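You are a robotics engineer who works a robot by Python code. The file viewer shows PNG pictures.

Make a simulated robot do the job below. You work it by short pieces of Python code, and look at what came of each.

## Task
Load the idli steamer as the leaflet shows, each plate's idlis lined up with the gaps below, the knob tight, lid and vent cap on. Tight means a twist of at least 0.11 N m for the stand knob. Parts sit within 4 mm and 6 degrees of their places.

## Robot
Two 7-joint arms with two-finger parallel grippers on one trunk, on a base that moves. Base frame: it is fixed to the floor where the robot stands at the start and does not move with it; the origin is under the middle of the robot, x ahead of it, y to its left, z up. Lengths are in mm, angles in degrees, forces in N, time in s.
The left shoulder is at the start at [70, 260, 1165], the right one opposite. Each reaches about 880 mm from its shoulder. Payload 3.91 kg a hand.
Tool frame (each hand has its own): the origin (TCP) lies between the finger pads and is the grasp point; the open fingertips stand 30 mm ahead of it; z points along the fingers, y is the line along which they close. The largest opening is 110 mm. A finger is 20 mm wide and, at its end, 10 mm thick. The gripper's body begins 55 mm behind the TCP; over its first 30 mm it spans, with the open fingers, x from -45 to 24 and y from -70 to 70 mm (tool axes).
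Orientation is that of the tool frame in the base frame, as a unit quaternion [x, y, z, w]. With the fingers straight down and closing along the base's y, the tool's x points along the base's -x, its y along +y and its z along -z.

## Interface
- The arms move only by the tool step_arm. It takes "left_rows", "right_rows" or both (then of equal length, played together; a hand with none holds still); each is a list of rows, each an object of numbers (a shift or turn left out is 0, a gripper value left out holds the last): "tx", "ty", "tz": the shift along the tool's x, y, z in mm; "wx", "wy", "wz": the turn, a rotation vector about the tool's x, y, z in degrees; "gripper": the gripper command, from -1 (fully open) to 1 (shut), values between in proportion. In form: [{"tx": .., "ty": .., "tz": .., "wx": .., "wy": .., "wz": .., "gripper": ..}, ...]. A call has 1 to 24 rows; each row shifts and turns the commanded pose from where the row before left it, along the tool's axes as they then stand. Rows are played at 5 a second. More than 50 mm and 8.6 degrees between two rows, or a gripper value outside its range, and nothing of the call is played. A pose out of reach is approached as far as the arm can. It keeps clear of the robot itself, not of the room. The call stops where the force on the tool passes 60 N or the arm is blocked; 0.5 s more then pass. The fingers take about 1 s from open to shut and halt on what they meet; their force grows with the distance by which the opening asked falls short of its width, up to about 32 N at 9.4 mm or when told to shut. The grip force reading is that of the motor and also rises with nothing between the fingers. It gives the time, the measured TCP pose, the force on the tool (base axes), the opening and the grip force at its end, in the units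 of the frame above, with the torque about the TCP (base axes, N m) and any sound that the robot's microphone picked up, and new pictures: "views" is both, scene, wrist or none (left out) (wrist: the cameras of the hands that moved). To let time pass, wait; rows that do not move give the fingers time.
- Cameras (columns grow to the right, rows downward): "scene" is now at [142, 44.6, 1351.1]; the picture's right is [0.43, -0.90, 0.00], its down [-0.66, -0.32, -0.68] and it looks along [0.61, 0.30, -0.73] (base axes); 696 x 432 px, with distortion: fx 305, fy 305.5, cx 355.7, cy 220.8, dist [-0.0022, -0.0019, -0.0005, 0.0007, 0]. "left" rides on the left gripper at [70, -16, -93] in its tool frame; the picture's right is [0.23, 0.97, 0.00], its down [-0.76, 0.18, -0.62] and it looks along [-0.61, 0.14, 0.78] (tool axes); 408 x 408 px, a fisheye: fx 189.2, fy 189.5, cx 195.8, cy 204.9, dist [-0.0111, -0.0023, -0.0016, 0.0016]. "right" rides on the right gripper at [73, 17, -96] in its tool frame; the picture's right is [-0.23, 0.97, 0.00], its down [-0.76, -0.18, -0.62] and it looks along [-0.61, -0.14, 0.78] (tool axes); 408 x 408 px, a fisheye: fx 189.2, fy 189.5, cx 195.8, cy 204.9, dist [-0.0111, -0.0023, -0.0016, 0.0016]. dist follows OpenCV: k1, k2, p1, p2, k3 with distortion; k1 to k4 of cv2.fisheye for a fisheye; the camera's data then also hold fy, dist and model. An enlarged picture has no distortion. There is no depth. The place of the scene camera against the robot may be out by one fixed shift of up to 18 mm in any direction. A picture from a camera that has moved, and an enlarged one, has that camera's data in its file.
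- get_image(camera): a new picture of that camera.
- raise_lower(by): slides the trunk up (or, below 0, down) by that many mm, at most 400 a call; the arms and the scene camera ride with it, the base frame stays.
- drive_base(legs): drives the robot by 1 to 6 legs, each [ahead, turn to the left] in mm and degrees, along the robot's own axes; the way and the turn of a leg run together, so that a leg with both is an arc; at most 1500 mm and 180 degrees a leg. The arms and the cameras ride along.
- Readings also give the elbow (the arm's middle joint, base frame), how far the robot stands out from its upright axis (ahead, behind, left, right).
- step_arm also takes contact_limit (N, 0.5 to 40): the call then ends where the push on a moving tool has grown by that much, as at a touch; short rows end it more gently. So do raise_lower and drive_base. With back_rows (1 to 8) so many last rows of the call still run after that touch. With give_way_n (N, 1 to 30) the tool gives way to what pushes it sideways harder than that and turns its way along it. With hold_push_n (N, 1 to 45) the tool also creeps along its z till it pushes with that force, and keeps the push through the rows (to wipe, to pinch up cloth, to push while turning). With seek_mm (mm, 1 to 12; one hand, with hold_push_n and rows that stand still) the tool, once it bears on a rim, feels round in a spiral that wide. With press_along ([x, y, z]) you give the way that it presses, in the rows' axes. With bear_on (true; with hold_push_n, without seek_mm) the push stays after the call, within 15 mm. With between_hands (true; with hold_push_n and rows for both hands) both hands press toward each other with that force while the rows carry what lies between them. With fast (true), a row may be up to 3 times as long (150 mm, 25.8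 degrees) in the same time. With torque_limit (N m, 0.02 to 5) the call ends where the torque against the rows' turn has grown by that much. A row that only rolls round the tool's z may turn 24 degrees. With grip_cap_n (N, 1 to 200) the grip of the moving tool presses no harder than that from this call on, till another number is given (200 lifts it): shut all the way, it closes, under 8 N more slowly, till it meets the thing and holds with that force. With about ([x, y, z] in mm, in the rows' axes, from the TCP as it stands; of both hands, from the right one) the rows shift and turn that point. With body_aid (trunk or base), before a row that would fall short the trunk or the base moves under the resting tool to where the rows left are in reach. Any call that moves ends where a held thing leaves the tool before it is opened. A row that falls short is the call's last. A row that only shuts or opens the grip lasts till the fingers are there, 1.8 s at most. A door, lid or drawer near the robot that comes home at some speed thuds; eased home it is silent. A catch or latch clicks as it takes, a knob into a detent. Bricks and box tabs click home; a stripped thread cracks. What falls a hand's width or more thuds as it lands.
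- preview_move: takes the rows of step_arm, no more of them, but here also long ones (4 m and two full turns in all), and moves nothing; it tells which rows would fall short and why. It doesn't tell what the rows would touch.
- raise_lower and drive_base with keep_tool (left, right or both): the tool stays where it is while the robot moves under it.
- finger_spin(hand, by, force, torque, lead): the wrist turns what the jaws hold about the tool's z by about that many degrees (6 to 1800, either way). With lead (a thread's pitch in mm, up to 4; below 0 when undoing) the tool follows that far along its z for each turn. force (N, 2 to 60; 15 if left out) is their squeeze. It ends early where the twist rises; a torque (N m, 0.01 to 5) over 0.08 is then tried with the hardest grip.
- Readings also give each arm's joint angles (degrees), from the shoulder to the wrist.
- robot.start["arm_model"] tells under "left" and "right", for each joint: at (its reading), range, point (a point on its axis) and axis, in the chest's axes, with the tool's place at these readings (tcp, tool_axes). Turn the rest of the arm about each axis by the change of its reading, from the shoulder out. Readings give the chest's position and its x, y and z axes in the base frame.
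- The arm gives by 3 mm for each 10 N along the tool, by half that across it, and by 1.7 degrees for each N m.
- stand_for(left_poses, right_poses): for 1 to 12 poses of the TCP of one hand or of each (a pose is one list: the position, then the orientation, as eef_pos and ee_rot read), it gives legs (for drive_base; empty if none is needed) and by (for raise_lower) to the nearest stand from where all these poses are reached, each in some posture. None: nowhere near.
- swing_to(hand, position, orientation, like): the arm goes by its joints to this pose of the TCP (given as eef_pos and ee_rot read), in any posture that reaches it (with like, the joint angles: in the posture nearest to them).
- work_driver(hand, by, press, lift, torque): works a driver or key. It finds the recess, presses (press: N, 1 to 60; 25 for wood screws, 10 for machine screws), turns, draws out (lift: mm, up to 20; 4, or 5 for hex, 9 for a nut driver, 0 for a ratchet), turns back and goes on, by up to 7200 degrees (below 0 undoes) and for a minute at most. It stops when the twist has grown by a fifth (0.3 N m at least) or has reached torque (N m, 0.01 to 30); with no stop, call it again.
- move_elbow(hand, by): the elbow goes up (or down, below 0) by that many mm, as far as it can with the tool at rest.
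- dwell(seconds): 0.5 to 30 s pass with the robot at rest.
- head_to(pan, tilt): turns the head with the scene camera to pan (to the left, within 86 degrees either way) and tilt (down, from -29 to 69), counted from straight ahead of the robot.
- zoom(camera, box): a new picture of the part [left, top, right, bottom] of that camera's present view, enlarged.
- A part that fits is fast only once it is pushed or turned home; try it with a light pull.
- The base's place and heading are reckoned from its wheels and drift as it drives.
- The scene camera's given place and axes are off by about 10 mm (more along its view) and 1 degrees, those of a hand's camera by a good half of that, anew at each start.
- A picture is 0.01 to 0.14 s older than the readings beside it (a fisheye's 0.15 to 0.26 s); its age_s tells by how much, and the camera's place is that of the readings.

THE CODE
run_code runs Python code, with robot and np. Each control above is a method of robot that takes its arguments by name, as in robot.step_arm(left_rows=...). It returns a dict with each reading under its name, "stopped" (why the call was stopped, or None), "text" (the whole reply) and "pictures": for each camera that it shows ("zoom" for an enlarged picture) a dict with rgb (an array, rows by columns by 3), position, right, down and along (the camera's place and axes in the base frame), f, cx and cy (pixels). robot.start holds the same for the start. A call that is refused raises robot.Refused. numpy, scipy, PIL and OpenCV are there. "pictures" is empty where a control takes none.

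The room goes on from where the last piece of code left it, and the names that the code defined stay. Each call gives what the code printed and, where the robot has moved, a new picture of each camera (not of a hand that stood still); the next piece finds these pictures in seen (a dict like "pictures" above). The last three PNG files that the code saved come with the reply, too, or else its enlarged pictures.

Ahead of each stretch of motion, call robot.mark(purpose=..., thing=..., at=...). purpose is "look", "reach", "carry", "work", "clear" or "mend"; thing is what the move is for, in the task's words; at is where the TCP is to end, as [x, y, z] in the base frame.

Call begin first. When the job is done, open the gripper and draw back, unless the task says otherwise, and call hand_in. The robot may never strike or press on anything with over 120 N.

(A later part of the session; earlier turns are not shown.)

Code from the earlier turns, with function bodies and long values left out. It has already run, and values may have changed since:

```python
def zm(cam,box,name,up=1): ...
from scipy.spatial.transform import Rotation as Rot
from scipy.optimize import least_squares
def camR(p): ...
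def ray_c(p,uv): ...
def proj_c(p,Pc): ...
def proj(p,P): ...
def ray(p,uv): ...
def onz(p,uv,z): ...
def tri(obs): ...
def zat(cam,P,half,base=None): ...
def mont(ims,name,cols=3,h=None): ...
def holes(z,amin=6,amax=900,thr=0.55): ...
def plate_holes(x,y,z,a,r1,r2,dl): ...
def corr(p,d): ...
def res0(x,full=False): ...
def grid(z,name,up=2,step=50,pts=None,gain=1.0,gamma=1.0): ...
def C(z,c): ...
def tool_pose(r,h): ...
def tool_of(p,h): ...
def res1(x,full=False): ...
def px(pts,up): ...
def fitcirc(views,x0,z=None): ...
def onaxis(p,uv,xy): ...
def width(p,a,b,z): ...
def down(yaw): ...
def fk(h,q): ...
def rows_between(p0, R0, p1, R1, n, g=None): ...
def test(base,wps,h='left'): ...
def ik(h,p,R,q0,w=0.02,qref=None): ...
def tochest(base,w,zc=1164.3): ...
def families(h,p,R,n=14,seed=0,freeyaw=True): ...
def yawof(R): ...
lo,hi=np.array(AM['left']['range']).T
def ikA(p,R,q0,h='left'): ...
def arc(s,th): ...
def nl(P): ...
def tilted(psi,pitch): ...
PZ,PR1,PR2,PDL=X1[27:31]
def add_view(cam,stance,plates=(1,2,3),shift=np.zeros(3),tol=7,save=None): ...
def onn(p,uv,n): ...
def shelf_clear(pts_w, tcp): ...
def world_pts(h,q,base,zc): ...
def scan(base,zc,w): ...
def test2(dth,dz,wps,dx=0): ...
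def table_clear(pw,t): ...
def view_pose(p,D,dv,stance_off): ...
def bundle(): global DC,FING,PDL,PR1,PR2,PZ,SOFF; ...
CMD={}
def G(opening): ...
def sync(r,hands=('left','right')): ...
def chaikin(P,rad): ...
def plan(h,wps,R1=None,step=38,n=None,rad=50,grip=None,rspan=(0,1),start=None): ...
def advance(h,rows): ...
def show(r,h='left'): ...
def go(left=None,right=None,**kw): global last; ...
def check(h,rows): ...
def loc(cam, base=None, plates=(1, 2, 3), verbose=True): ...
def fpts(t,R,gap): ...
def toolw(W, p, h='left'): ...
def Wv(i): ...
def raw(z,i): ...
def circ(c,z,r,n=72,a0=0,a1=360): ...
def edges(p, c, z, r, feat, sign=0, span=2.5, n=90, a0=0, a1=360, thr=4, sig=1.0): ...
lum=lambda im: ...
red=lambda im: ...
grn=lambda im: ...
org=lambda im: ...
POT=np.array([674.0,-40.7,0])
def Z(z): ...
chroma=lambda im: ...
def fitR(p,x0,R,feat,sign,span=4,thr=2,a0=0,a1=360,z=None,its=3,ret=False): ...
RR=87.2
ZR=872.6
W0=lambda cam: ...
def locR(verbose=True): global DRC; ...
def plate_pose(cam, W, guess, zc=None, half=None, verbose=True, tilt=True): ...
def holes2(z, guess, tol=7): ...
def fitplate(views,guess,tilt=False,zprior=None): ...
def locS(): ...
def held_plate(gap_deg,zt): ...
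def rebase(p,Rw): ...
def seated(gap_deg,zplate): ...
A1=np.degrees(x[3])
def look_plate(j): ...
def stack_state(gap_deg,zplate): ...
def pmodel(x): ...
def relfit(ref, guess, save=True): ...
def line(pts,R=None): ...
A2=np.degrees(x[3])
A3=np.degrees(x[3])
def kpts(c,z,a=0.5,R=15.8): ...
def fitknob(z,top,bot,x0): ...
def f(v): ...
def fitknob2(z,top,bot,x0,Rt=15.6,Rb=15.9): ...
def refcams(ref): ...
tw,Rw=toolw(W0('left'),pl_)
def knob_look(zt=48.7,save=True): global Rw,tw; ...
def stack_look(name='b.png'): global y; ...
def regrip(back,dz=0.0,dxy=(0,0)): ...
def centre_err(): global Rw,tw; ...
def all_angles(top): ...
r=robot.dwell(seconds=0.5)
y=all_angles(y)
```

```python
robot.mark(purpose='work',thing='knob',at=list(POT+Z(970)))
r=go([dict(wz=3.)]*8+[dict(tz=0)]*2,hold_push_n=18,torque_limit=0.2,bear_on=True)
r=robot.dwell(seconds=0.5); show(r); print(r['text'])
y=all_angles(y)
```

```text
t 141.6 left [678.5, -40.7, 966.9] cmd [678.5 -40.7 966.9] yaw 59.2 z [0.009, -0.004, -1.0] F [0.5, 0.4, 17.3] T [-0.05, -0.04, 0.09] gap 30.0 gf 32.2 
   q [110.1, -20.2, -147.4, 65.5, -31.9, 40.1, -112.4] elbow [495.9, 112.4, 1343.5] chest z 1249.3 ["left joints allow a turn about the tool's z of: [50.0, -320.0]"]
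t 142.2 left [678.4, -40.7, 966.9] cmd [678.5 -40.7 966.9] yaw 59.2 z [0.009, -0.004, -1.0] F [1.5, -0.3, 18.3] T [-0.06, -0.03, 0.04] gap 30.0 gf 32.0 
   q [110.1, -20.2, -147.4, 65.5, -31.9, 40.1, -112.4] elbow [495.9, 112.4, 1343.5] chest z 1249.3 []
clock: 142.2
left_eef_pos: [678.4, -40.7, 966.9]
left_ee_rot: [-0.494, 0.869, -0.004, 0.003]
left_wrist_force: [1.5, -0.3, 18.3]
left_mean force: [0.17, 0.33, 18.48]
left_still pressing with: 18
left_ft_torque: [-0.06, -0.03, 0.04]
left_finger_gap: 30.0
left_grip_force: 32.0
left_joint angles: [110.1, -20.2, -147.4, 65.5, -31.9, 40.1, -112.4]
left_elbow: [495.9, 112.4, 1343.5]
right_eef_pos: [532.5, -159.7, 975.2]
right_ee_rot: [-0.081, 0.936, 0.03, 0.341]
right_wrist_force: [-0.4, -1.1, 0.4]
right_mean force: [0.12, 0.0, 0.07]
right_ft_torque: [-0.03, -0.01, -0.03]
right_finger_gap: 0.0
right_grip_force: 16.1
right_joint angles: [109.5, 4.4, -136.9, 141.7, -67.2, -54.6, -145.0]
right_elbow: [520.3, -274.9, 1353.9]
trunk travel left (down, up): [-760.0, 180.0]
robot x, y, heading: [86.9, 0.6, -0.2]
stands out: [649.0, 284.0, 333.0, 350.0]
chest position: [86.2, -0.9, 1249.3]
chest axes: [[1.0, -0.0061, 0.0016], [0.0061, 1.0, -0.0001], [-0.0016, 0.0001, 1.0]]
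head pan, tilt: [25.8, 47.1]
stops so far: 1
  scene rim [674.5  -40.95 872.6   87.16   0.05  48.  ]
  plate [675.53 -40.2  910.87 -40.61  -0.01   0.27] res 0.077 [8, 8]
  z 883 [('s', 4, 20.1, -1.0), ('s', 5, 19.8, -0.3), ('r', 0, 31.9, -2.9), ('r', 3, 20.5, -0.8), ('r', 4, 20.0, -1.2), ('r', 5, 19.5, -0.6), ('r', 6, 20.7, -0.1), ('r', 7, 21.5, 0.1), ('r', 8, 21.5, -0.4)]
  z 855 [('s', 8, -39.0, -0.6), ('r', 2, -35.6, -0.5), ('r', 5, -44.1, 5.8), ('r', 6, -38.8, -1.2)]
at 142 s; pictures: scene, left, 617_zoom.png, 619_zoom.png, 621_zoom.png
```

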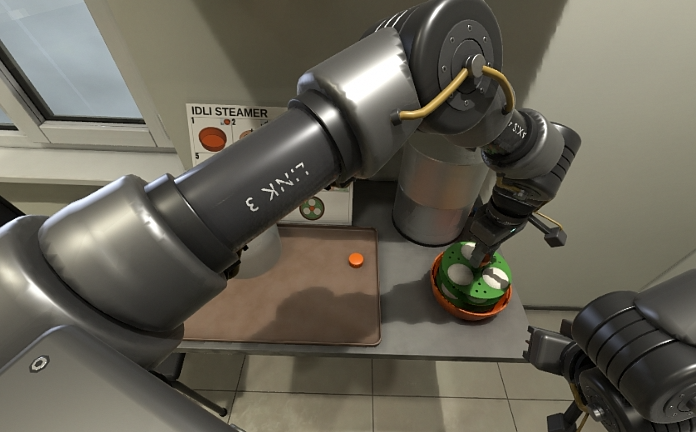

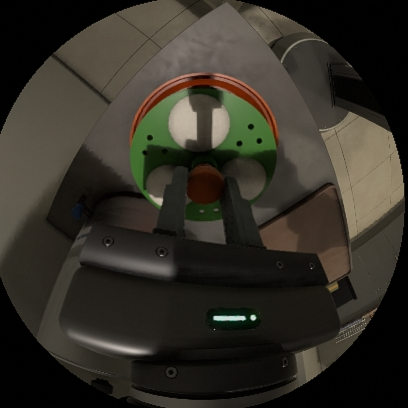

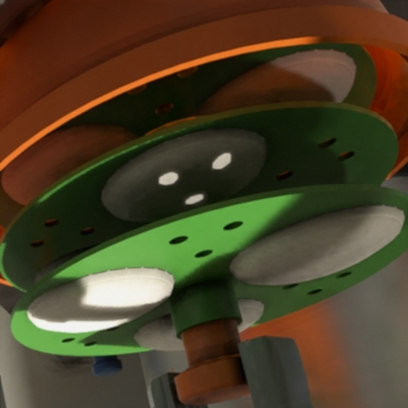

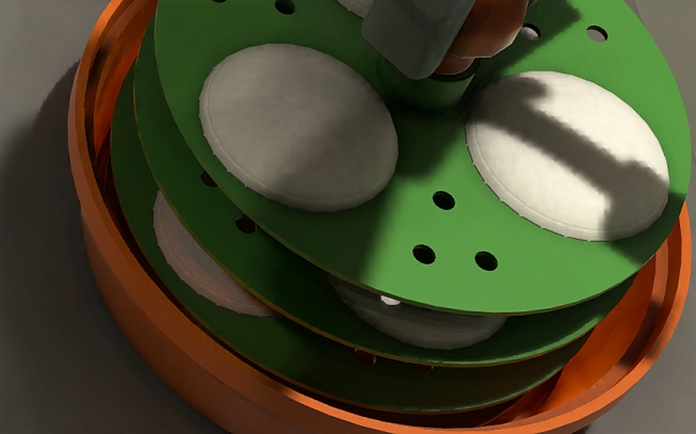

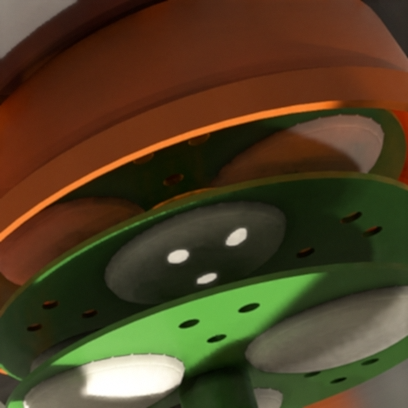

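```python
robot.mark(purpose='work',thing='knob',at=list(POT+Z(970)))
r=go([dict(wz=4.)]*11+[dict(tz=0)],hold_push_n=10,torque_limit=0.14,bear_on=True)
r=robot.dwell(seconds=0.5); show(r)
y=all_angles(y)
zR=stack_look()
```

```text
t 143.0 left [678.9, -41.6, 968.0] cmd [678.9 -41.6 968. ] yaw 58.7 z [0.006, -0.003, -1.0] F [-0.3, -1.0, 2.1] T [0.04, -0.01, -0.05] gap 30.0 gf 32.5 
   q [110.1, -20.1, -146.7, 65.4, -33.0, 39.9, -113.6] elbow [495.9, 112.4, 1343.5] chest z 1249.9 ["left joints allow a turn about the tool's z of: [50.0, -320.0]", 'stopped in row 2 (left hand): the torque grew by the amount asked; the commanded pose is now the measured one']
t 143.5 left [678.9, -41.6, 967.9] cmd [678.9 -41.6 968. ] yaw 58.7 z [0.006, -0.003, -1.0] F [-0.9, 0.4, 2.3] T [-0.02, 0.0, 0.0] gap 30.0 gf 32.2 
   q [110.0, -20.1, -146.7, 65.4, -33.0, 39.9, -113.6] elbow [495.9, 112.4, 1343.5] chest z 1250.1 []
  scene rim [675.56 -41.28 872.6   87.16   0.05  45.  ]
  plate [676.03 -40.49 910.97 -38.35  -0.05   0.18] res 0.063 [7, 7]
  z 883 [('s', 4, 22.5, -0.8), ('s', 5, 22.2, -0.4), ('r', 0, 28.7, -3.2), ('r', 3, 21.4, -1.0), ('r', 4, 22.5, -1.3), ('r', 5, 21.7, -0.7), ('r', 6, 23.2, -0.1), ('r', 7, 22.6, 0.2), ('r', 8, 23.6, -0.1)]
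  z 855 [('s', 8, -36.7, -0.6), ('r', 2, -34.6, 2.0), ('r', 4, -38.8, 5.8), ('r', 5, -43.9, 3.9), ('r', 6, -36.6, -1.0)]
  scene rim [675.56 -41.29 872.6   87.16   0.05  44.  ]
  plate [676.04 -40.54 910.86 -38.37  -0.1    0.22] res 0.059 [7, 7]
at 143 s; pictures: scene, b.png
```

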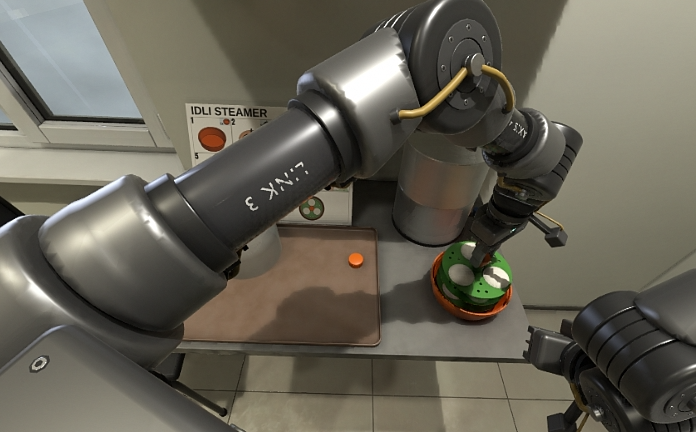

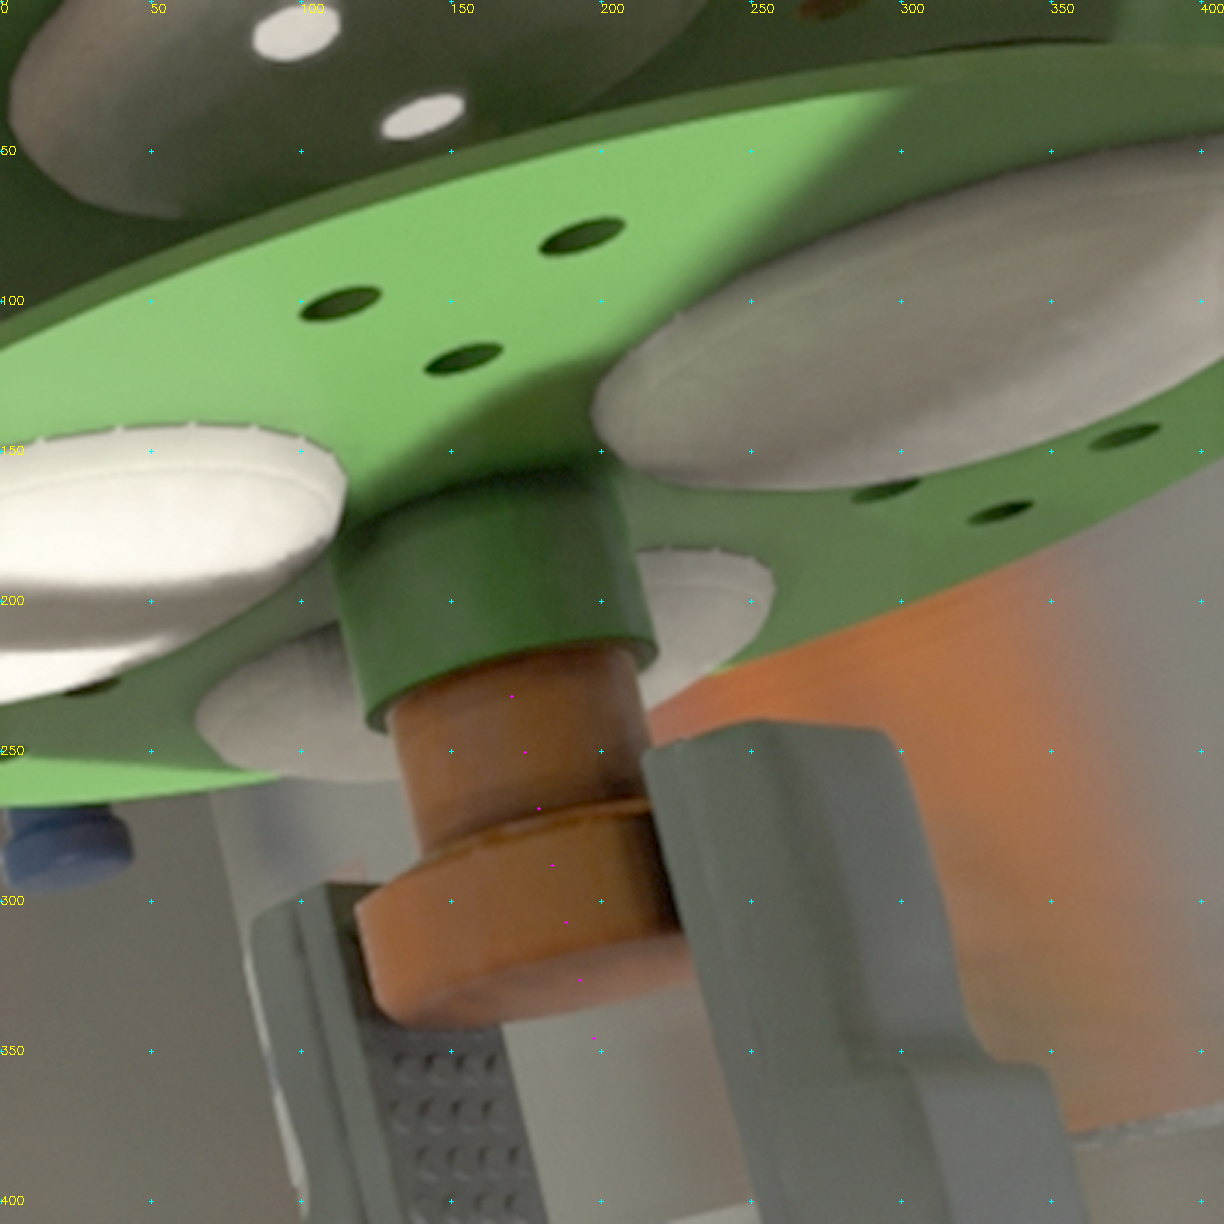

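```python
robot.mark(purpose='work',thing='knob',at=list(POT+Z(970)))
r=go([dict(tz=0)]*3+[dict(wz=3.)]*4,hold_push_n=9,torque_limit=0.15)
r=robot.dwell(seconds=0.5); show(r)
y=all_angles(y)
```

```text
t 144.9 left [678.8, -41.1, 968.0] cmd [678.8 -41.1 968. ] yaw 58.4 z [0.006, -0.003, -1.0] F [-0.7, 0.8, 1.0] T [0.03, 0.02, -0.03] gap 30.0 gf 32.2 
   q [110.2, -20.0, -146.7, 65.7, -32.9, 39.8, -113.7] elbow [499.9, 112.1, 1344.9] chest z 1249.9 ["left joints allow a turn about the tool's z of: [50.0, -320.0]", 'stopped in row 5 (left hand): the torque grew by the amount asked; the commanded pose is now the measured one']
t 145.4 left [678.8, -41.1, 968.0] cmd [678.8 -41.1 968. ] yaw 58.4 z [0.006, -0.003, -1.0] F [-0.3, 0.9, 0.0] T [0.0, 0.0, -0.02] gap 30.0 gf 31.8 
   q [110.1, -20.0, -146.7, 65.6, -32.9, 39.8, -113.7] elbow [495.5, 112.0, 1348.1] chest z 1250.1 []
  scene rim [675.63 -41.3  872.6   87.16   0.05  45.  ]
  plate [676.01 -40.04 910.94 -38.41  -0.05   0.18] res 0.061 [7, 7]
  z 883 [('s', 4, 22.6, -0.9), ('s', 5, 22.2, -0.4), ('r', 0, 28.9, -3.1), ('r', 3, 21.3, -1.0), ('r', 4, 22.5, -1.1), ('r', 5, 21.7, -0.6), ('r', 6, 22.9, -0.1), ('r', 7, 23.9, 0.2), ('r', 8, 23.7, -0.3)]
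  z 855 [('s', 8, -36.6, -0.5), ('r', 2, -34.4, 2.0), ('r', 4, -38.8, 6.2), ('r', 5, -44.0, 4.3), ('r', 6, -36.7, -1.0)]
at 145 s; pictures: scene, 665_zoom.png, 667_zoom.png, 669_zoom.png
```

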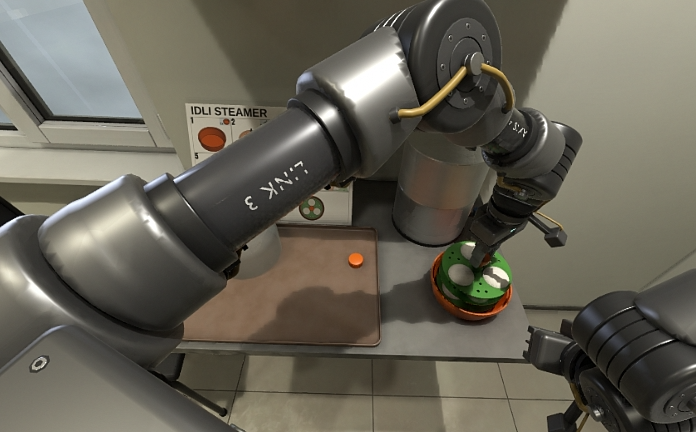

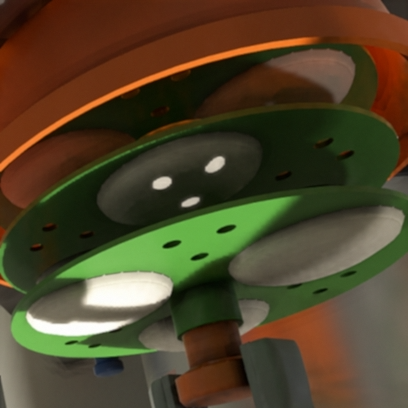

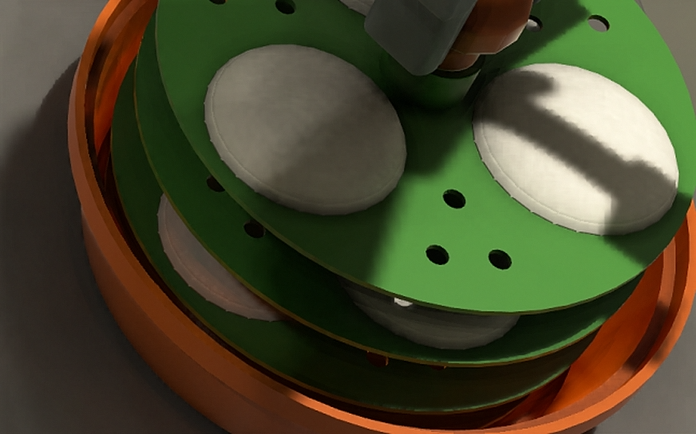

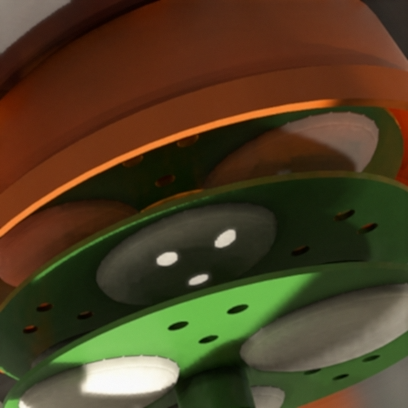

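```python
def rel_centre():
    global tw,Rw
    pl_=robot.get_image(camera='left')['pictures']['left']; tw,Rw=toolw(W0('left'),pl_)
    zL=W0('left')(zat('left',POT+Z(868),100,pl_))
    a,E=fitR(zL,POT+[2,0,ZR-1],RR,chroma,-1,span=6,ret=True)
    g=[a[0]+2,a[1]+1,a[2]+37.5,y[3]]; v=plate_pose('left',W0('left'),g); xx=fitplate([v],g,True)
    print('rim',a,'plate - rim',xx[:3]-a[:3],'tool - rim',tw-a[:3])
    grid(zL,'a.png',2.5,pts=E,gamma=0.7); return xx[:3]-a[:3],a
e,a=rel_centre()
```

```text
plate [680.43 -40.07 907.78 -38.16  -0.17   0.26] res 0.073 [7]
rim [677.66 -41.05 871.3   87.2    0.05  46.  ] plate - rim [ 2.77  0.98 36.48] tool - rim [ 3.44  1.71 95.27]
at 145 s; pictures: a.png
```

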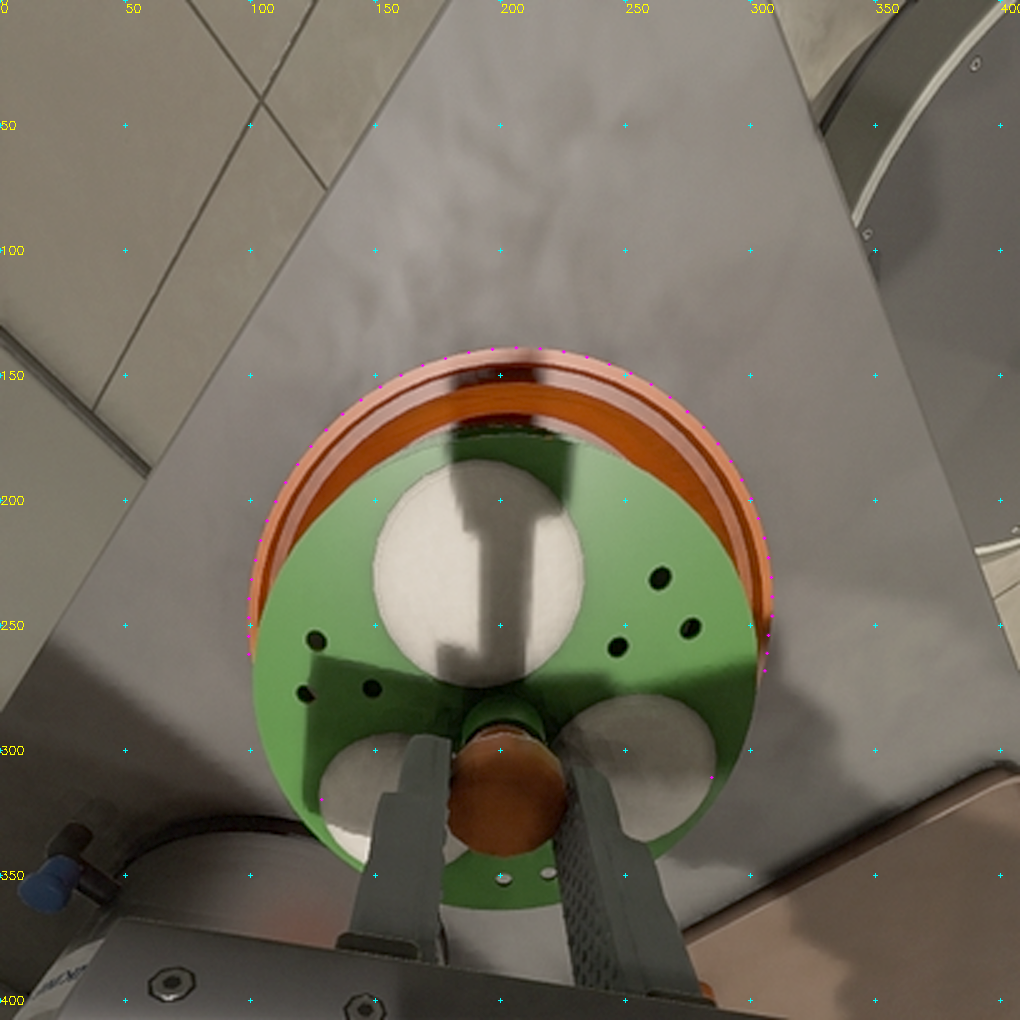

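```python
robot.mark(purpose='work',thing='stand',at=list(POT+[1.5,-0.6,970]))
d=CMD['left'][1].inv().apply([-2.4,-0.9,0.4])
r=go([dict(tx=float(d[0]/2),ty=float(d[1]/2),tz=float(d[2]/2))]*2+[dict(tz=0)]*2)
e,a=rel_centre(); y=all_angles(y)
```

```text
t 146.3 left [677.5, -42.3, 967.7] cmd [676.4 -42.  968.4] yaw 58.6 z [0.006, -0.003, -1.0] F [1.2, 1.2, 0.6] T [0.05, -0.04, -0.01] gap 30.0 gf 31.9 
   q [109.3, -19.6, -144.8, 65.0, -35.8, 39.0, -115.5] elbow [501.6, 114.6, 1344.1] chest z 1252.6 ["left joints allow a turn about the tool's z of: [50.0, -320.0]"]
  plate [679.12 -41.97 908.01 -38.21  -0.08   0.05] res 0.038 [7]
rim [677.07 -42.18 871.19  87.2    0.05  46.  ] plate - rim [ 2.06  0.21 36.82] tool - rim [ 2.68  0.76 95.58]
  scene rim [675.53 -41.36 872.6   87.16   0.06  44.  ]
  plate [674.7  -41.18 911.08 -38.29  -0.02   0.21] res 0.047 [7, 7]
  z 883 [('s', 4, 22.5, -1.3), ('s', 5, 22.1, -0.6), ('r', 0, 28.7, -3.1), ('r', 3, 21.0, -1.1), ('r', 4, 22.4, -1.5), ('r', 5, 21.7, -0.7), ('r', 6, 24.7, -0.2), ('r', 7, 23.9, -0.2), ('r', 8, 23.8, -0.5)]
  z 855 [('s', 8, -36.4, -0.7), ('r', 2, -34.3, 2.0), ('r', 4, -38.9, 6.0), ('r', 5, -43.9, 4.1), ('r', 6, -36.9, -1.5)]
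at 146 s; pictures: scene, a.png
```

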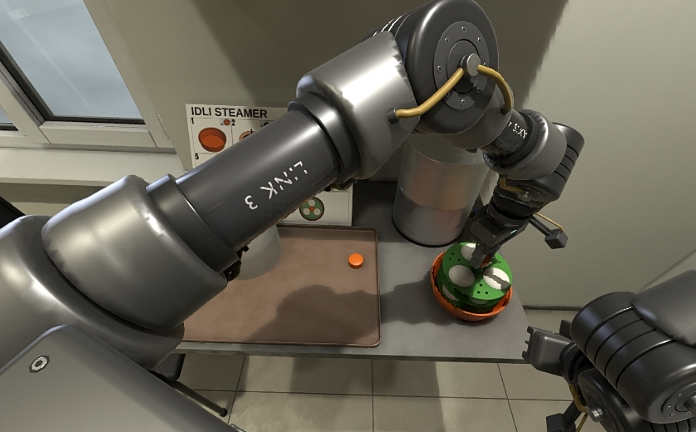

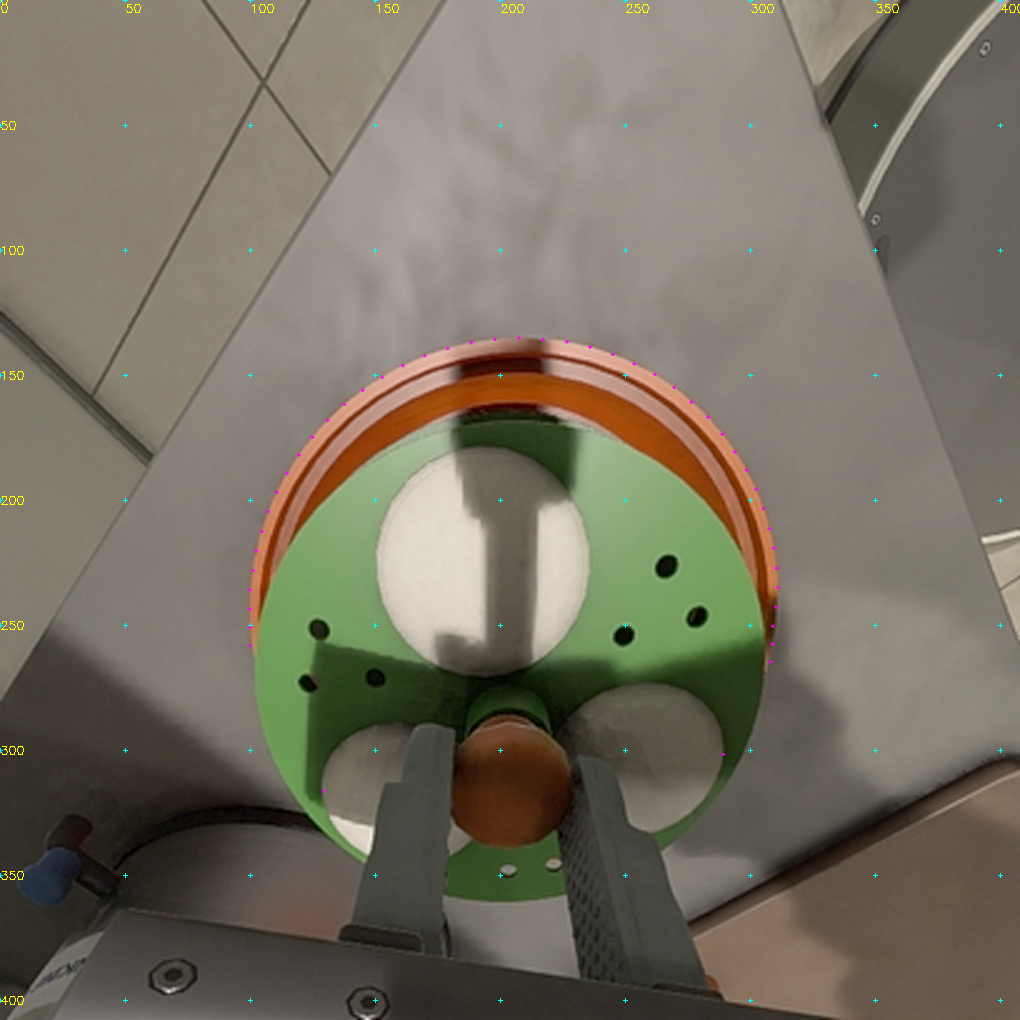

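```python
def box_d(P):
    P=nl(P); return np.sqrt(np.maximum(0,646-P[:,0])**2+np.maximum(0,np.maximum(1426-P[:,2],P[:,2]-1442))**2).min()
def clear2(q,zc):
    t,Rq,pts=fk('left',q); pw=pts+[88,0,zc]
    ax=np.cross(pw[3]-pw[1],pw[4]-pw[3]); ax/=np.linalg.norm(ax); u=np.cross(ax,[1,0,0]); u/=np.linalg.norm(u); v=np.cross(ax,u)
    a=np.linspace(0,2*np.pi,24)[:,None]; ring=52*(np.cos(a)*u+np.sin(a)*v)
    de=box_d(np.concatenate([pw[3]+ring+s*ax for s in(-50,0,50)]))
    df=box_d(pw[3]+np.linspace(0,1,12)[:,None]*(pw[4]-pw[3]))-45
    return round(min(de,df)),pw
def solve_j5(w,zc,j5):
    p,R=tochest((88,0,0),list(w)+[0],zc); q,e=ikA(p,R,np.array([105,10,-118,85,-64,20.]))
    def f(x):
        t,Rq,_=fk('left',np.r_[x[:4],j5,x[4],0]); return np.r_[t-p,(Rq[:,2]-R.as_matrix()[:,2])*170]
    idx=[0,1,2,3,5]; s=least_squares(f,np.clip(q[idx],lo[idx]+.1,hi[idx]-.1),bounds=(lo[idx],hi[idx]),max_nfev=30)
    return np.r_[s.x[:4],j5,s.x[4],0] if np.linalg.norm(s.fun)<1 else None
print('at the scanner stop',clear2([125.3,44.3,-124.9,119.2,-70.5,17.3,110],1306.3)[0],'over the stand',clear2([109.2,38.8,-125.4,100.9,-64.6,10.4,89.9],1259)[0])
for zc in(1255,1200):
  for beta in(105,130,150):
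    out=[]
    for dist,z in((260,1000),(185,1030),(160,1060),(105,1088),(0,1090)):
        w=POT+dist*np.array([np.cos(np.radians(beta)),np.sin(np.radians(beta)),0])+Z(z); c=[]
        for j5 in(-78,-68,-58):
            q=solve_j5(w,zc,j5); c.append(None if q is None else clear2(q,zc)[0])
        out.append(c)
    print(zc,beta,out)
```

```text
at the scanner stop 1 over the stand 17
1255 105 [[54, 14, 3], [27, 10, 9], [10, 14, 15], [31, 32, 24], [78, 84, 82]]
1255 130 [[52, 9, 13], [25, 16, 15], [12, 14, 12], [31, 30, 28], [78, 84, 82]]
1255 150 [[52, 18, 22], [28, 32, 32], [25, 26, 20], [37, 35, 38], [78, 84, 82]]
1200 105 [[58, 26, 28], [35, 34, 32], [35, 35, 33], [52, 49, 47], [92, 99, 102]]
1200 130 [[56, 23, 27], [35, 39, 38], [36, 36, 32], [51, 48, 50], [92, 99, 102]]
1200 150 [[57, 36, 39], [42, 47, 45], [47, 47, 41], [59, 53, 60], [92, 99, 102]]
at 146 s; pictures: none, as the robot has not moved
```

```python
LID=np.array([539.3,476.5,0])
sync(r,('left',)); CMD['left'][1]=Rot.from_matrix(Rw)
robot.mark(purpose='clear',thing='knob',at=[677,-42,1000])
r=go([dict(gripper=G(42))])
def plan_spin(wps,spin,step=44,rspan=(0,1),rad=45):
    p0,R0=CMD['left']; base=plan('left',wps,R0,step=step,rad=rad); n=len(base)
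    P=p0+np.cumsum([R0.apply([w['tx'],w['ty'],w['tz']]) for w in base],axis=0)
    u=np.clip((np.arange(1,n+1)/n-rspan[0])/(rspan[1]-rspan[0]),0,1); u=0.5*u+0.5*(3*u*u-2*u**3)
    rows=[]; p,R=p0,R0; a0=0
    for pn,uu in zip(P,u):
        d=R.inv().apply(pn-p); w=spin*uu-a0; a0+=w
        rows.append(dict(tx=float(d[0]),ty=float(d[1]),tz=float(d[2]),wz=float(w))); p,R=pn,R*Rot.from_rotvec([0,0,w],degrees=True)
    return rows
p0=CMD['left'][0]
rows=plan_spin([np.r_[p0[:2],1003],[575,200,1000],[535,400,1003],LID+Z(1030)],-241.4,step=36,rspan=(0.0,0.75)); print(len(rows),min(w['wz'] for w in rows)); check('left',rows)
robot.mark(purpose='reach',thing='lid',at=list(LID+Z(952)))
r=go(rows)
```

```text
t 147.1 left [677.5, -42.6, 967.5] cmd [677.5 -42.3 967.7] yaw 58.6 z [0.006, -0.003, -1.0] F [-0.1, -0.3, 0.5] T [0.04, 0.0, -0.02] gap 42.0 gf 0.1 
   q [109.2, -19.7, -144.8, 64.9, -35.8, 39.0, -115.5] elbow [501.6, 114.6, 1344.1] chest z 1252.6 ["left joints allow a turn about the tool's z of: [50.0, -320.0]"]
18 -22.30892648478381
Traceback (most recent call last):
  File "code83", line 18, in <module>
    r=go(rows)
  File "code32", line 47, in go
    r=robot.step_arm(**a,**kw); last=r
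Refused: row 1 steps farther than a row can; nothing moved
at 147 s; pictures: scene, left
```

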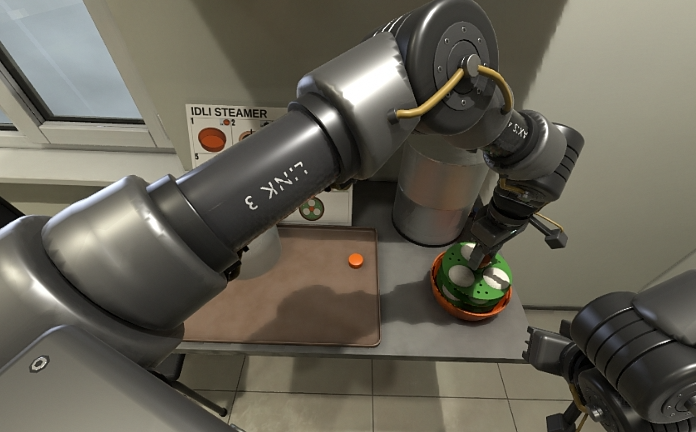

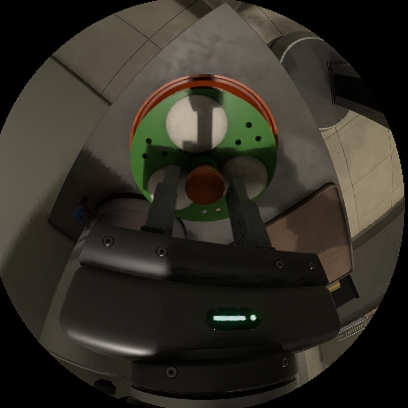

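```python
robot.mark(purpose='clear',thing='knob',at=[677,-42,1003])
r=go([dict(tz=-10,wz=-8),dict(tz=-14,wz=-8.4),dict(tz=-10,wz=-8.4)]+[dict(wz=-23.5)]*5)
q=r['left_joint angles']; print(q[4])
if q[4]<-55:
    rem=-241.4+24.8+117.5
    rows=plan_spin([[575,200,1000],[535,400,1003],LID+Z(1030)],rem,step=36,rspan=(0.0,1.0)); print(len(rows),min(w['wz'] for w in rows)); check('left',rows)
    robot.mark(purpose='reach',thing='lid',at=list(LID+Z(952)))
    r=go(rows)
```

```text
t 149.1 left [676.9, -42.4, 1001.8] cmd [ 677.24  -42.24 1001.7 ] yaw -159.2 z [0.007, -0.003, -1.0] F [0.1, 0.6, 0.5] T [-0.02, -0.03, -0.01] gap 42.0 gf 0.1 
   q [101.4, -14.4, -115.5, 53.9, -72.7, 25.1, 1.0] elbow [517.2, 137.0, 1310.8] chest z 1252.8 ["left joints allow a turn about the tool's z of: [200.0, -180.0]"]
-72.7
18 -6.864951989026068
t 153.4 left [540.1, 480.4, 1027.1] cmd [ 539.3  476.5 1030. ] yaw -60.4 z [0.006, -0.006, -1.0] F [0.0, -0.6, 0.3] T [0.03, 0.01, -0.04] gap 42.0 gf 0.0 
   q [120.4, 64.8, -125.0, 107.3, -79.0, 9.9, 69.6] elbow [331.3, 590.9, 1330.9] chest z 1250.5 ["left joints allow a turn about the tool's z of: [240.0, -100.0]"]
at 153 s; pictures: scene, left
```

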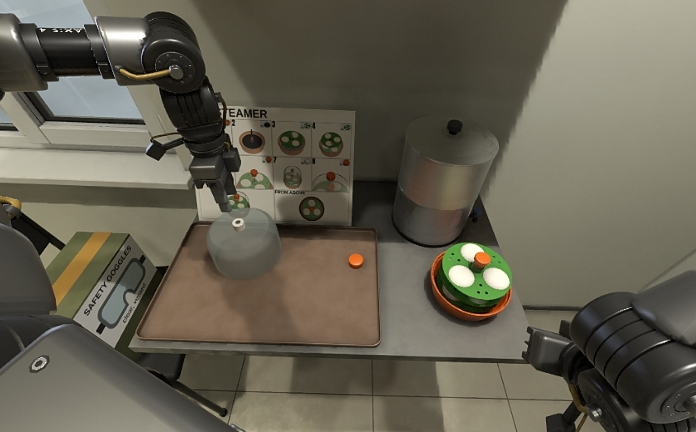

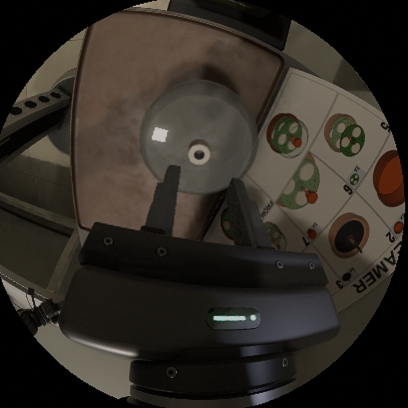

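```python
y=all_angles(y)
POT2=np.array([675.5,-41.3,0])
def lidpath(dz=0):
    u=np.array([np.cos(np.radians(128)),np.sin(np.radians(128)),0])
    return [LID+Z(985+dz),POT2+270*u+Z(995+dz),POT2+190*u+Z(1050+dz),POT2+135*u+Z(1097+dz),POT2+Z(1099+dz),POT2+Z(1010+dz)]
p,R=CMD['left']; rows=[]
for w in [LID+Z(1002)]+lidpath(50):
    rows+=rows_between(p,R,w,down(-60),1); p,R=w,down(-60)
print(robot.preview_move(left_rows=rows)['text'])
robot.mark(purpose='reach',thing='lid',at=list(LID+Z(952)))
r=robot.raise_lower(by=-50); last=r; CMD['left'][0]=CMD['left'][0]-Z(50); CMD['right'][0]=CMD['right'][0]-Z(50); show(r); show(r,'right')
pl_=robot.get_image(camera='left')['pictures']['left']; tw,Rw=toolw(W0('left'),pl_); print(tw,Rw[:,2].round(4).tolist())
zN=W0('left')(zat('left',LID+Z(930),36,pl_)); grid(zN,'a.png',3,pts=proj(zN,np.r_[circ(LID,935.5,13,24),circ(LID,918.5,13,24)]),gamma=0.8)
zNs=W0('scene')(zat('scene',LID+Z(940),17)); grid(zNs,'b.png',2,pts=proj(zNs,np.r_[circ(LID,935.5,13,24),circ(LID,918.5,13,24),fpts(tw,Rw,42)]),gamma=0.8);
```

```text
scene rim [675.65 -41.39 872.6   87.18   0.05  61.  ]
  plate [675.23 -41.35 910.7  -38.33  -0.09   0.11] res 0.033 [8, 9]
  z 883 [('s', 4, 22.7, -0.9), ('s', 5, 22.4, -0.0), ('r', 0, 28.6, -3.4), ('r', 3, 21.4, -1.0), ('r', 4, 22.5, -1.3), ('r', 5, 22.0, -0.7), ('r', 6, 23.3, -0.1), ('r', 7, 22.4, 0.2), ('r', 8, 23.8, -0.3)]
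  z 855 [('s', 8, -36.6, -0.1), ('r', 2, -34.8, 2.1), ('r', 4, -38.6, 4.8), ('r', 5, -44.0, 3.9), ('r', 6, -36.6, -1.4)]
every row is in reach
t 154.6 left [540.5, 480.1, 977.2] cmd [539.3 476.5 980. ] yaw -60.4 z [0.008, -0.007, -1.0] F [0.0, 0.7, -0.1] T [0.02, 0.0, 0.0] gap 42.0 gf 0.1 
   q [120.7, 64.7, -125.3, 107.5, -78.8, 9.9, 69.7] elbow [332.0, 589.6, 1281.8] chest z 1201.8 []
t 154.6 right [535.3, -159.4, 923.2] cmd [ 537. -161.  925.] yaw 9.9 z [0.632, 0.111, -0.767] F [0.3, 0.2, 0.4] T [0.01, -0.01, -0.01] gap 0.0 gf 16.4 
   q [109.3, 4.2, -137.2, 141.4, -66.9, -54.8, -145.1] elbow [522.1, -270.4, 1303.4] chest z 1201.8 []
[539.9  481.18 976.28] [0.0087, -0.0066, -0.9999]
at 155 s; pictures: scene, right, left, a.png, b.png
```

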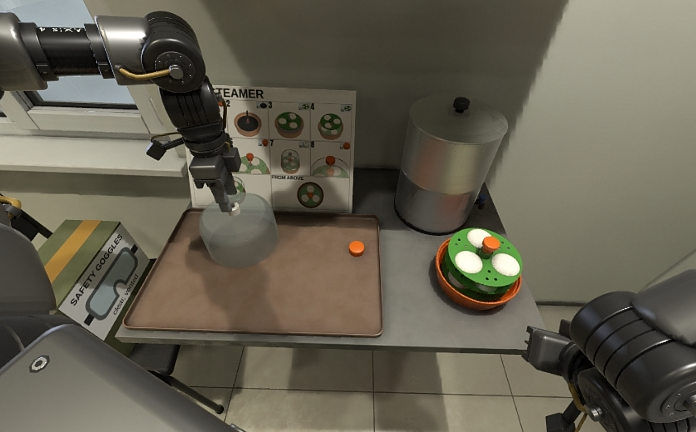

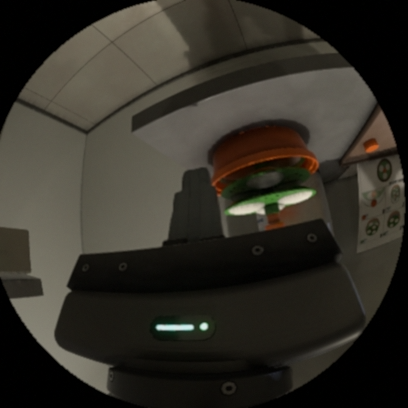

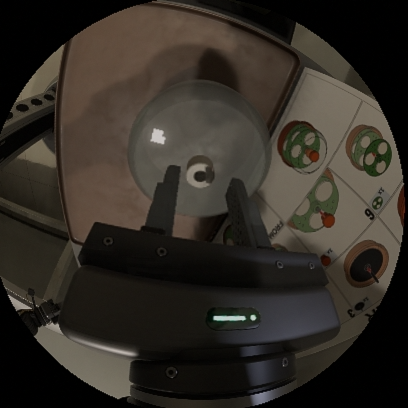

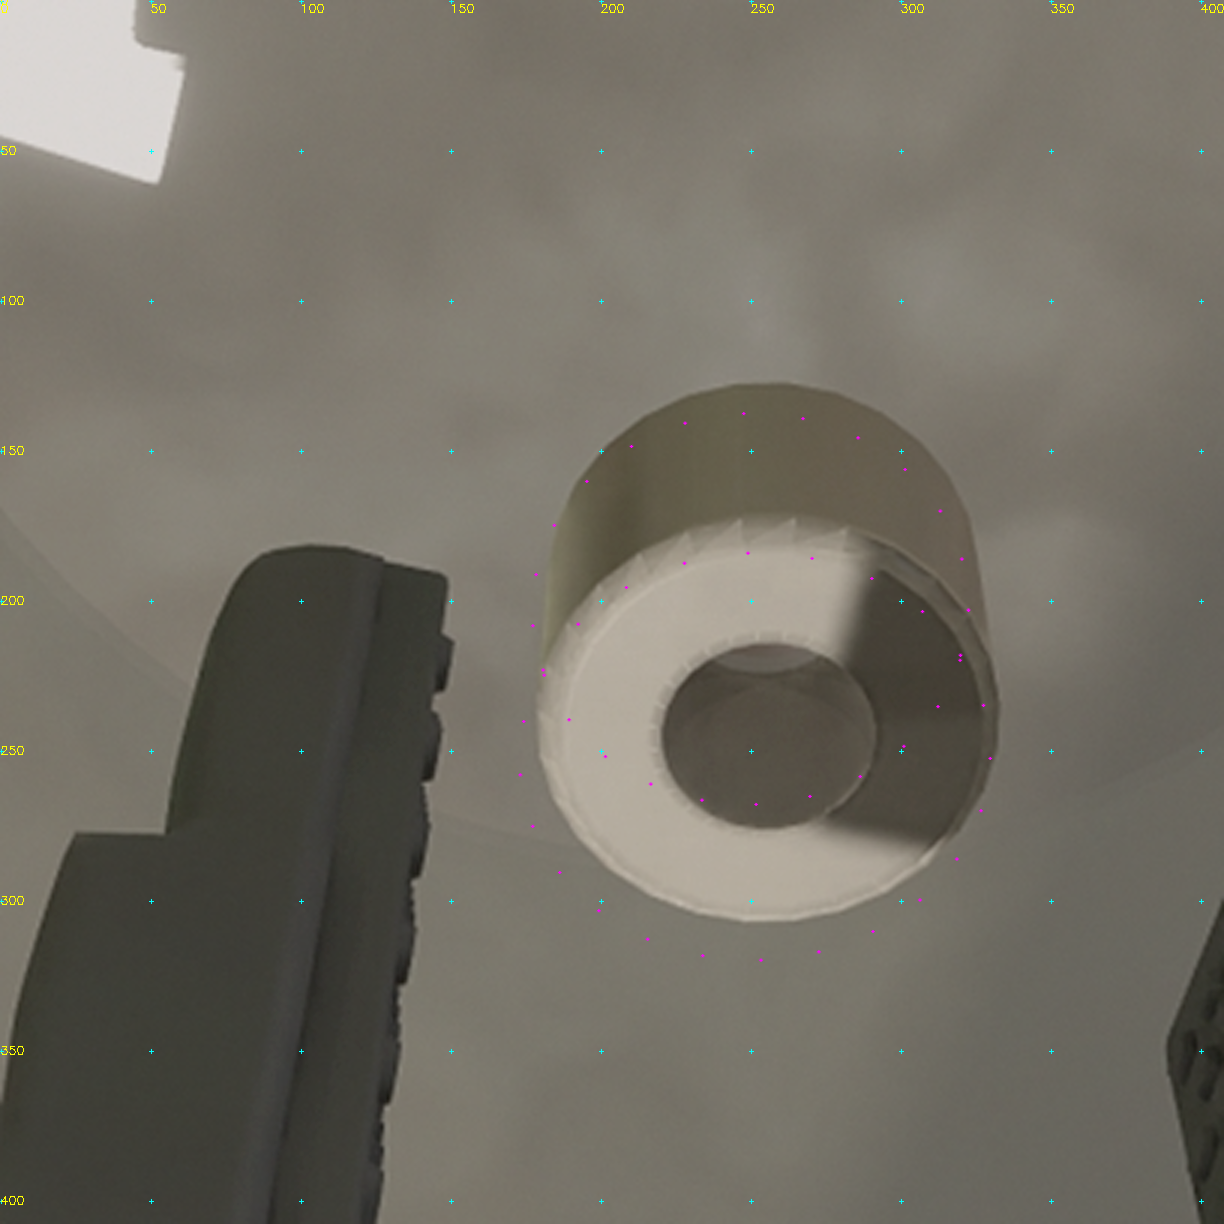

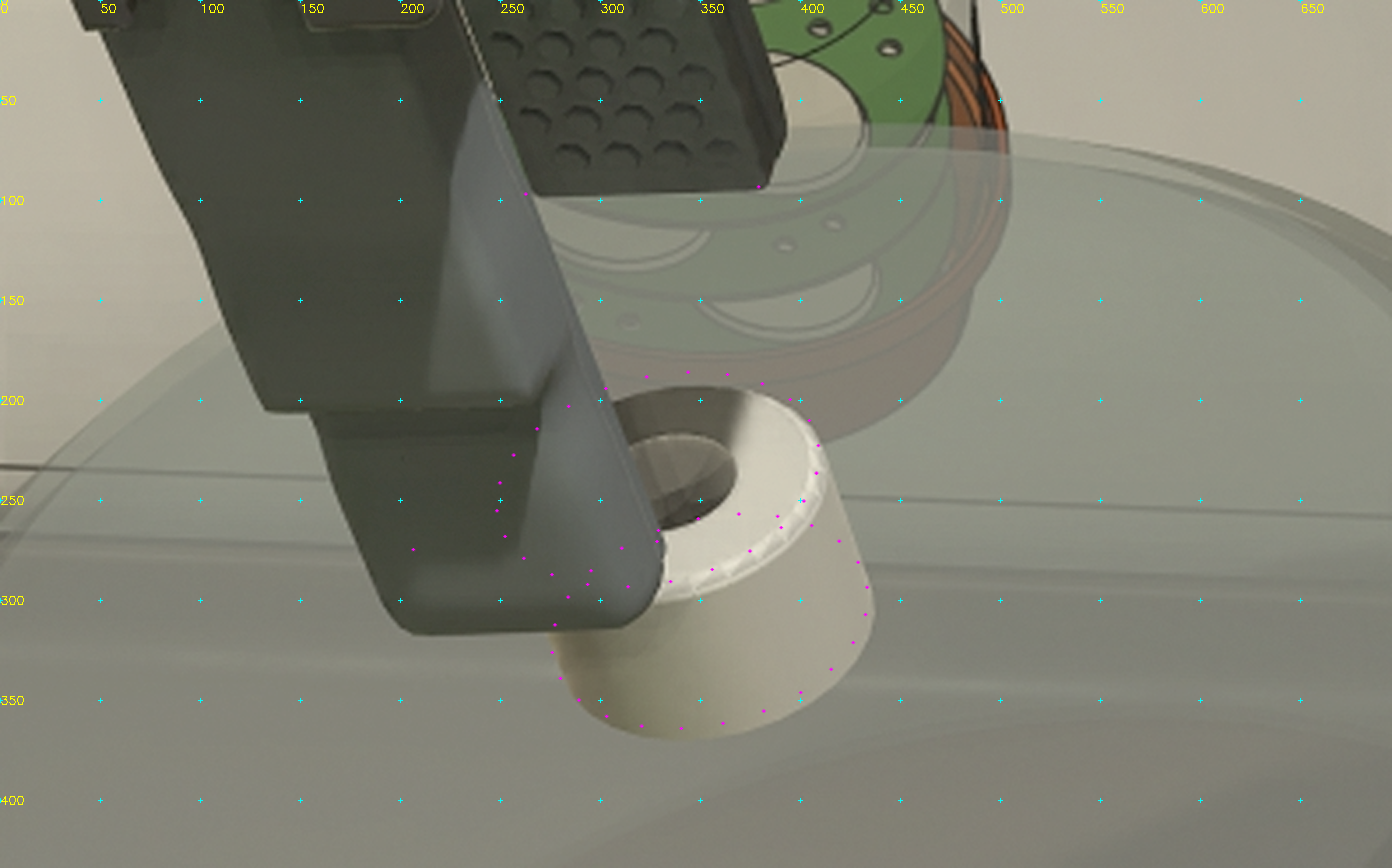

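```python
fS=[((1,1),(534,196)),((-1,1),(768,189))]
def f(v):
    d=v[:3]; c=v[3:6]
    r=[np.cross(c-zN['position']-d,ray(zN,px((768.5,736),3))[0])/0.15,np.cross(c-zNs['position'],ray(zNs,px((667,483),2))[0])/0.25]
    for (sx,sy),uv in fS:
        P=tw+d+Rw@[sx*FING[0],sy*(21+FING[1]),FING[2]]; r.append(np.cross(P-zNs['position'],ray(zNs,px(uv,2))[0])/0.3)
    return np.r_[np.concatenate(r),d/1.2]
s=least_squares(f,[0,0,0,539,477,934]); print(s.x,np.abs(s.fun).max()); t=tw+s.x[:3]; nb=s.x[3:6]; print('in tool',Rw.T@(nb-t))
zz=dict(zN); zz['position']=zN['position']+s.x[:3]
print('hole',width(zz,px((662,736),3),px((876,736),3),nb[2]),'outer',width(zz,px((538,720),3),px((999,720),3),nb[2]-1))
for z0 in(nb[2]-17,nb[2]-16,nb[2]-15): print(z0,fitcirc([(zz,px([(560,520),(620,435),(768,381),(900,435),(968,520)],3))],[539,477,13],z0))
```

```text
[  0.66  -0.5   -0.33 540.07 477.17 933.47] 1.1440885250873407
in tool [-2.39 -2.34 42.49]
hole 11.89 outer 25.69
916.4707266768075 (array([539.61, 477.43,  12.7 ]), 0.1689084249541252)
917.4707266768075 (array([539.24, 477.8 ,  12.62]), 0.16786218283232293)
918.4707266768075 (array([538.86, 478.17,  12.54]), 0.16681622262498702)
at 155 s; pictures: none, as the robot has not moved
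```

```python
LID=np.r_[nb[:2],0]; rebase(t,Rw)
robot.mark(purpose='reach',thing='lid',at=list(LID+Z(950)))
r=go(plan('left',[LID+Z(965),LID+Z(950.3)],down(-60),n=4,rad=5,grip=G(37))+[dict(tz=0),dict(gripper=1.0)])
pl_=robot.get_image(camera='left')['pictures']['left']; tw,Rw=toolw(W0('left'),pl_); print(tw,Rw[:,2].round(4).tolist())
zN=W0('left')(zat('left',tw-Z(20),36,pl_)); grid(zN,'a.png',3,pts=proj(zN,np.r_[circ(tw+Rw@[0,0,17],tw[2]-16.8,6,24)]),gamma=0.7)
zW=W0('left')(zat('left',tw-Z(110),85,pl_)); grid(zW,'b.png',3,pts=proj(zW,np.r_[circ(tw,823.3,82.6,36)]),gamma=0.6);
```

```text
t 156.4 left [540.6, 477.0, 950.5] cmd [540.07 477.17 950.3 ] yaw -60.1 z [0.0, 0.0, -1.0] F [0.0, 0.6, 0.2] T [-0.02, -0.03, 0.04] gap 25.1 gf 32.3 
   q [116.6, 64.2, -125.6, 107.4, -75.8, 7.2, 70.9] elbow [336.3, 586.6, 1269.0] chest z 1201.8 ["left joints allow a turn about the tool's z of: [240.0, -100.0]"]
[540.32 477.87 948.54] [0.0023, 0.0014, -1.0]
at 156 s; pictures: scene, left, a.png, b.png
```

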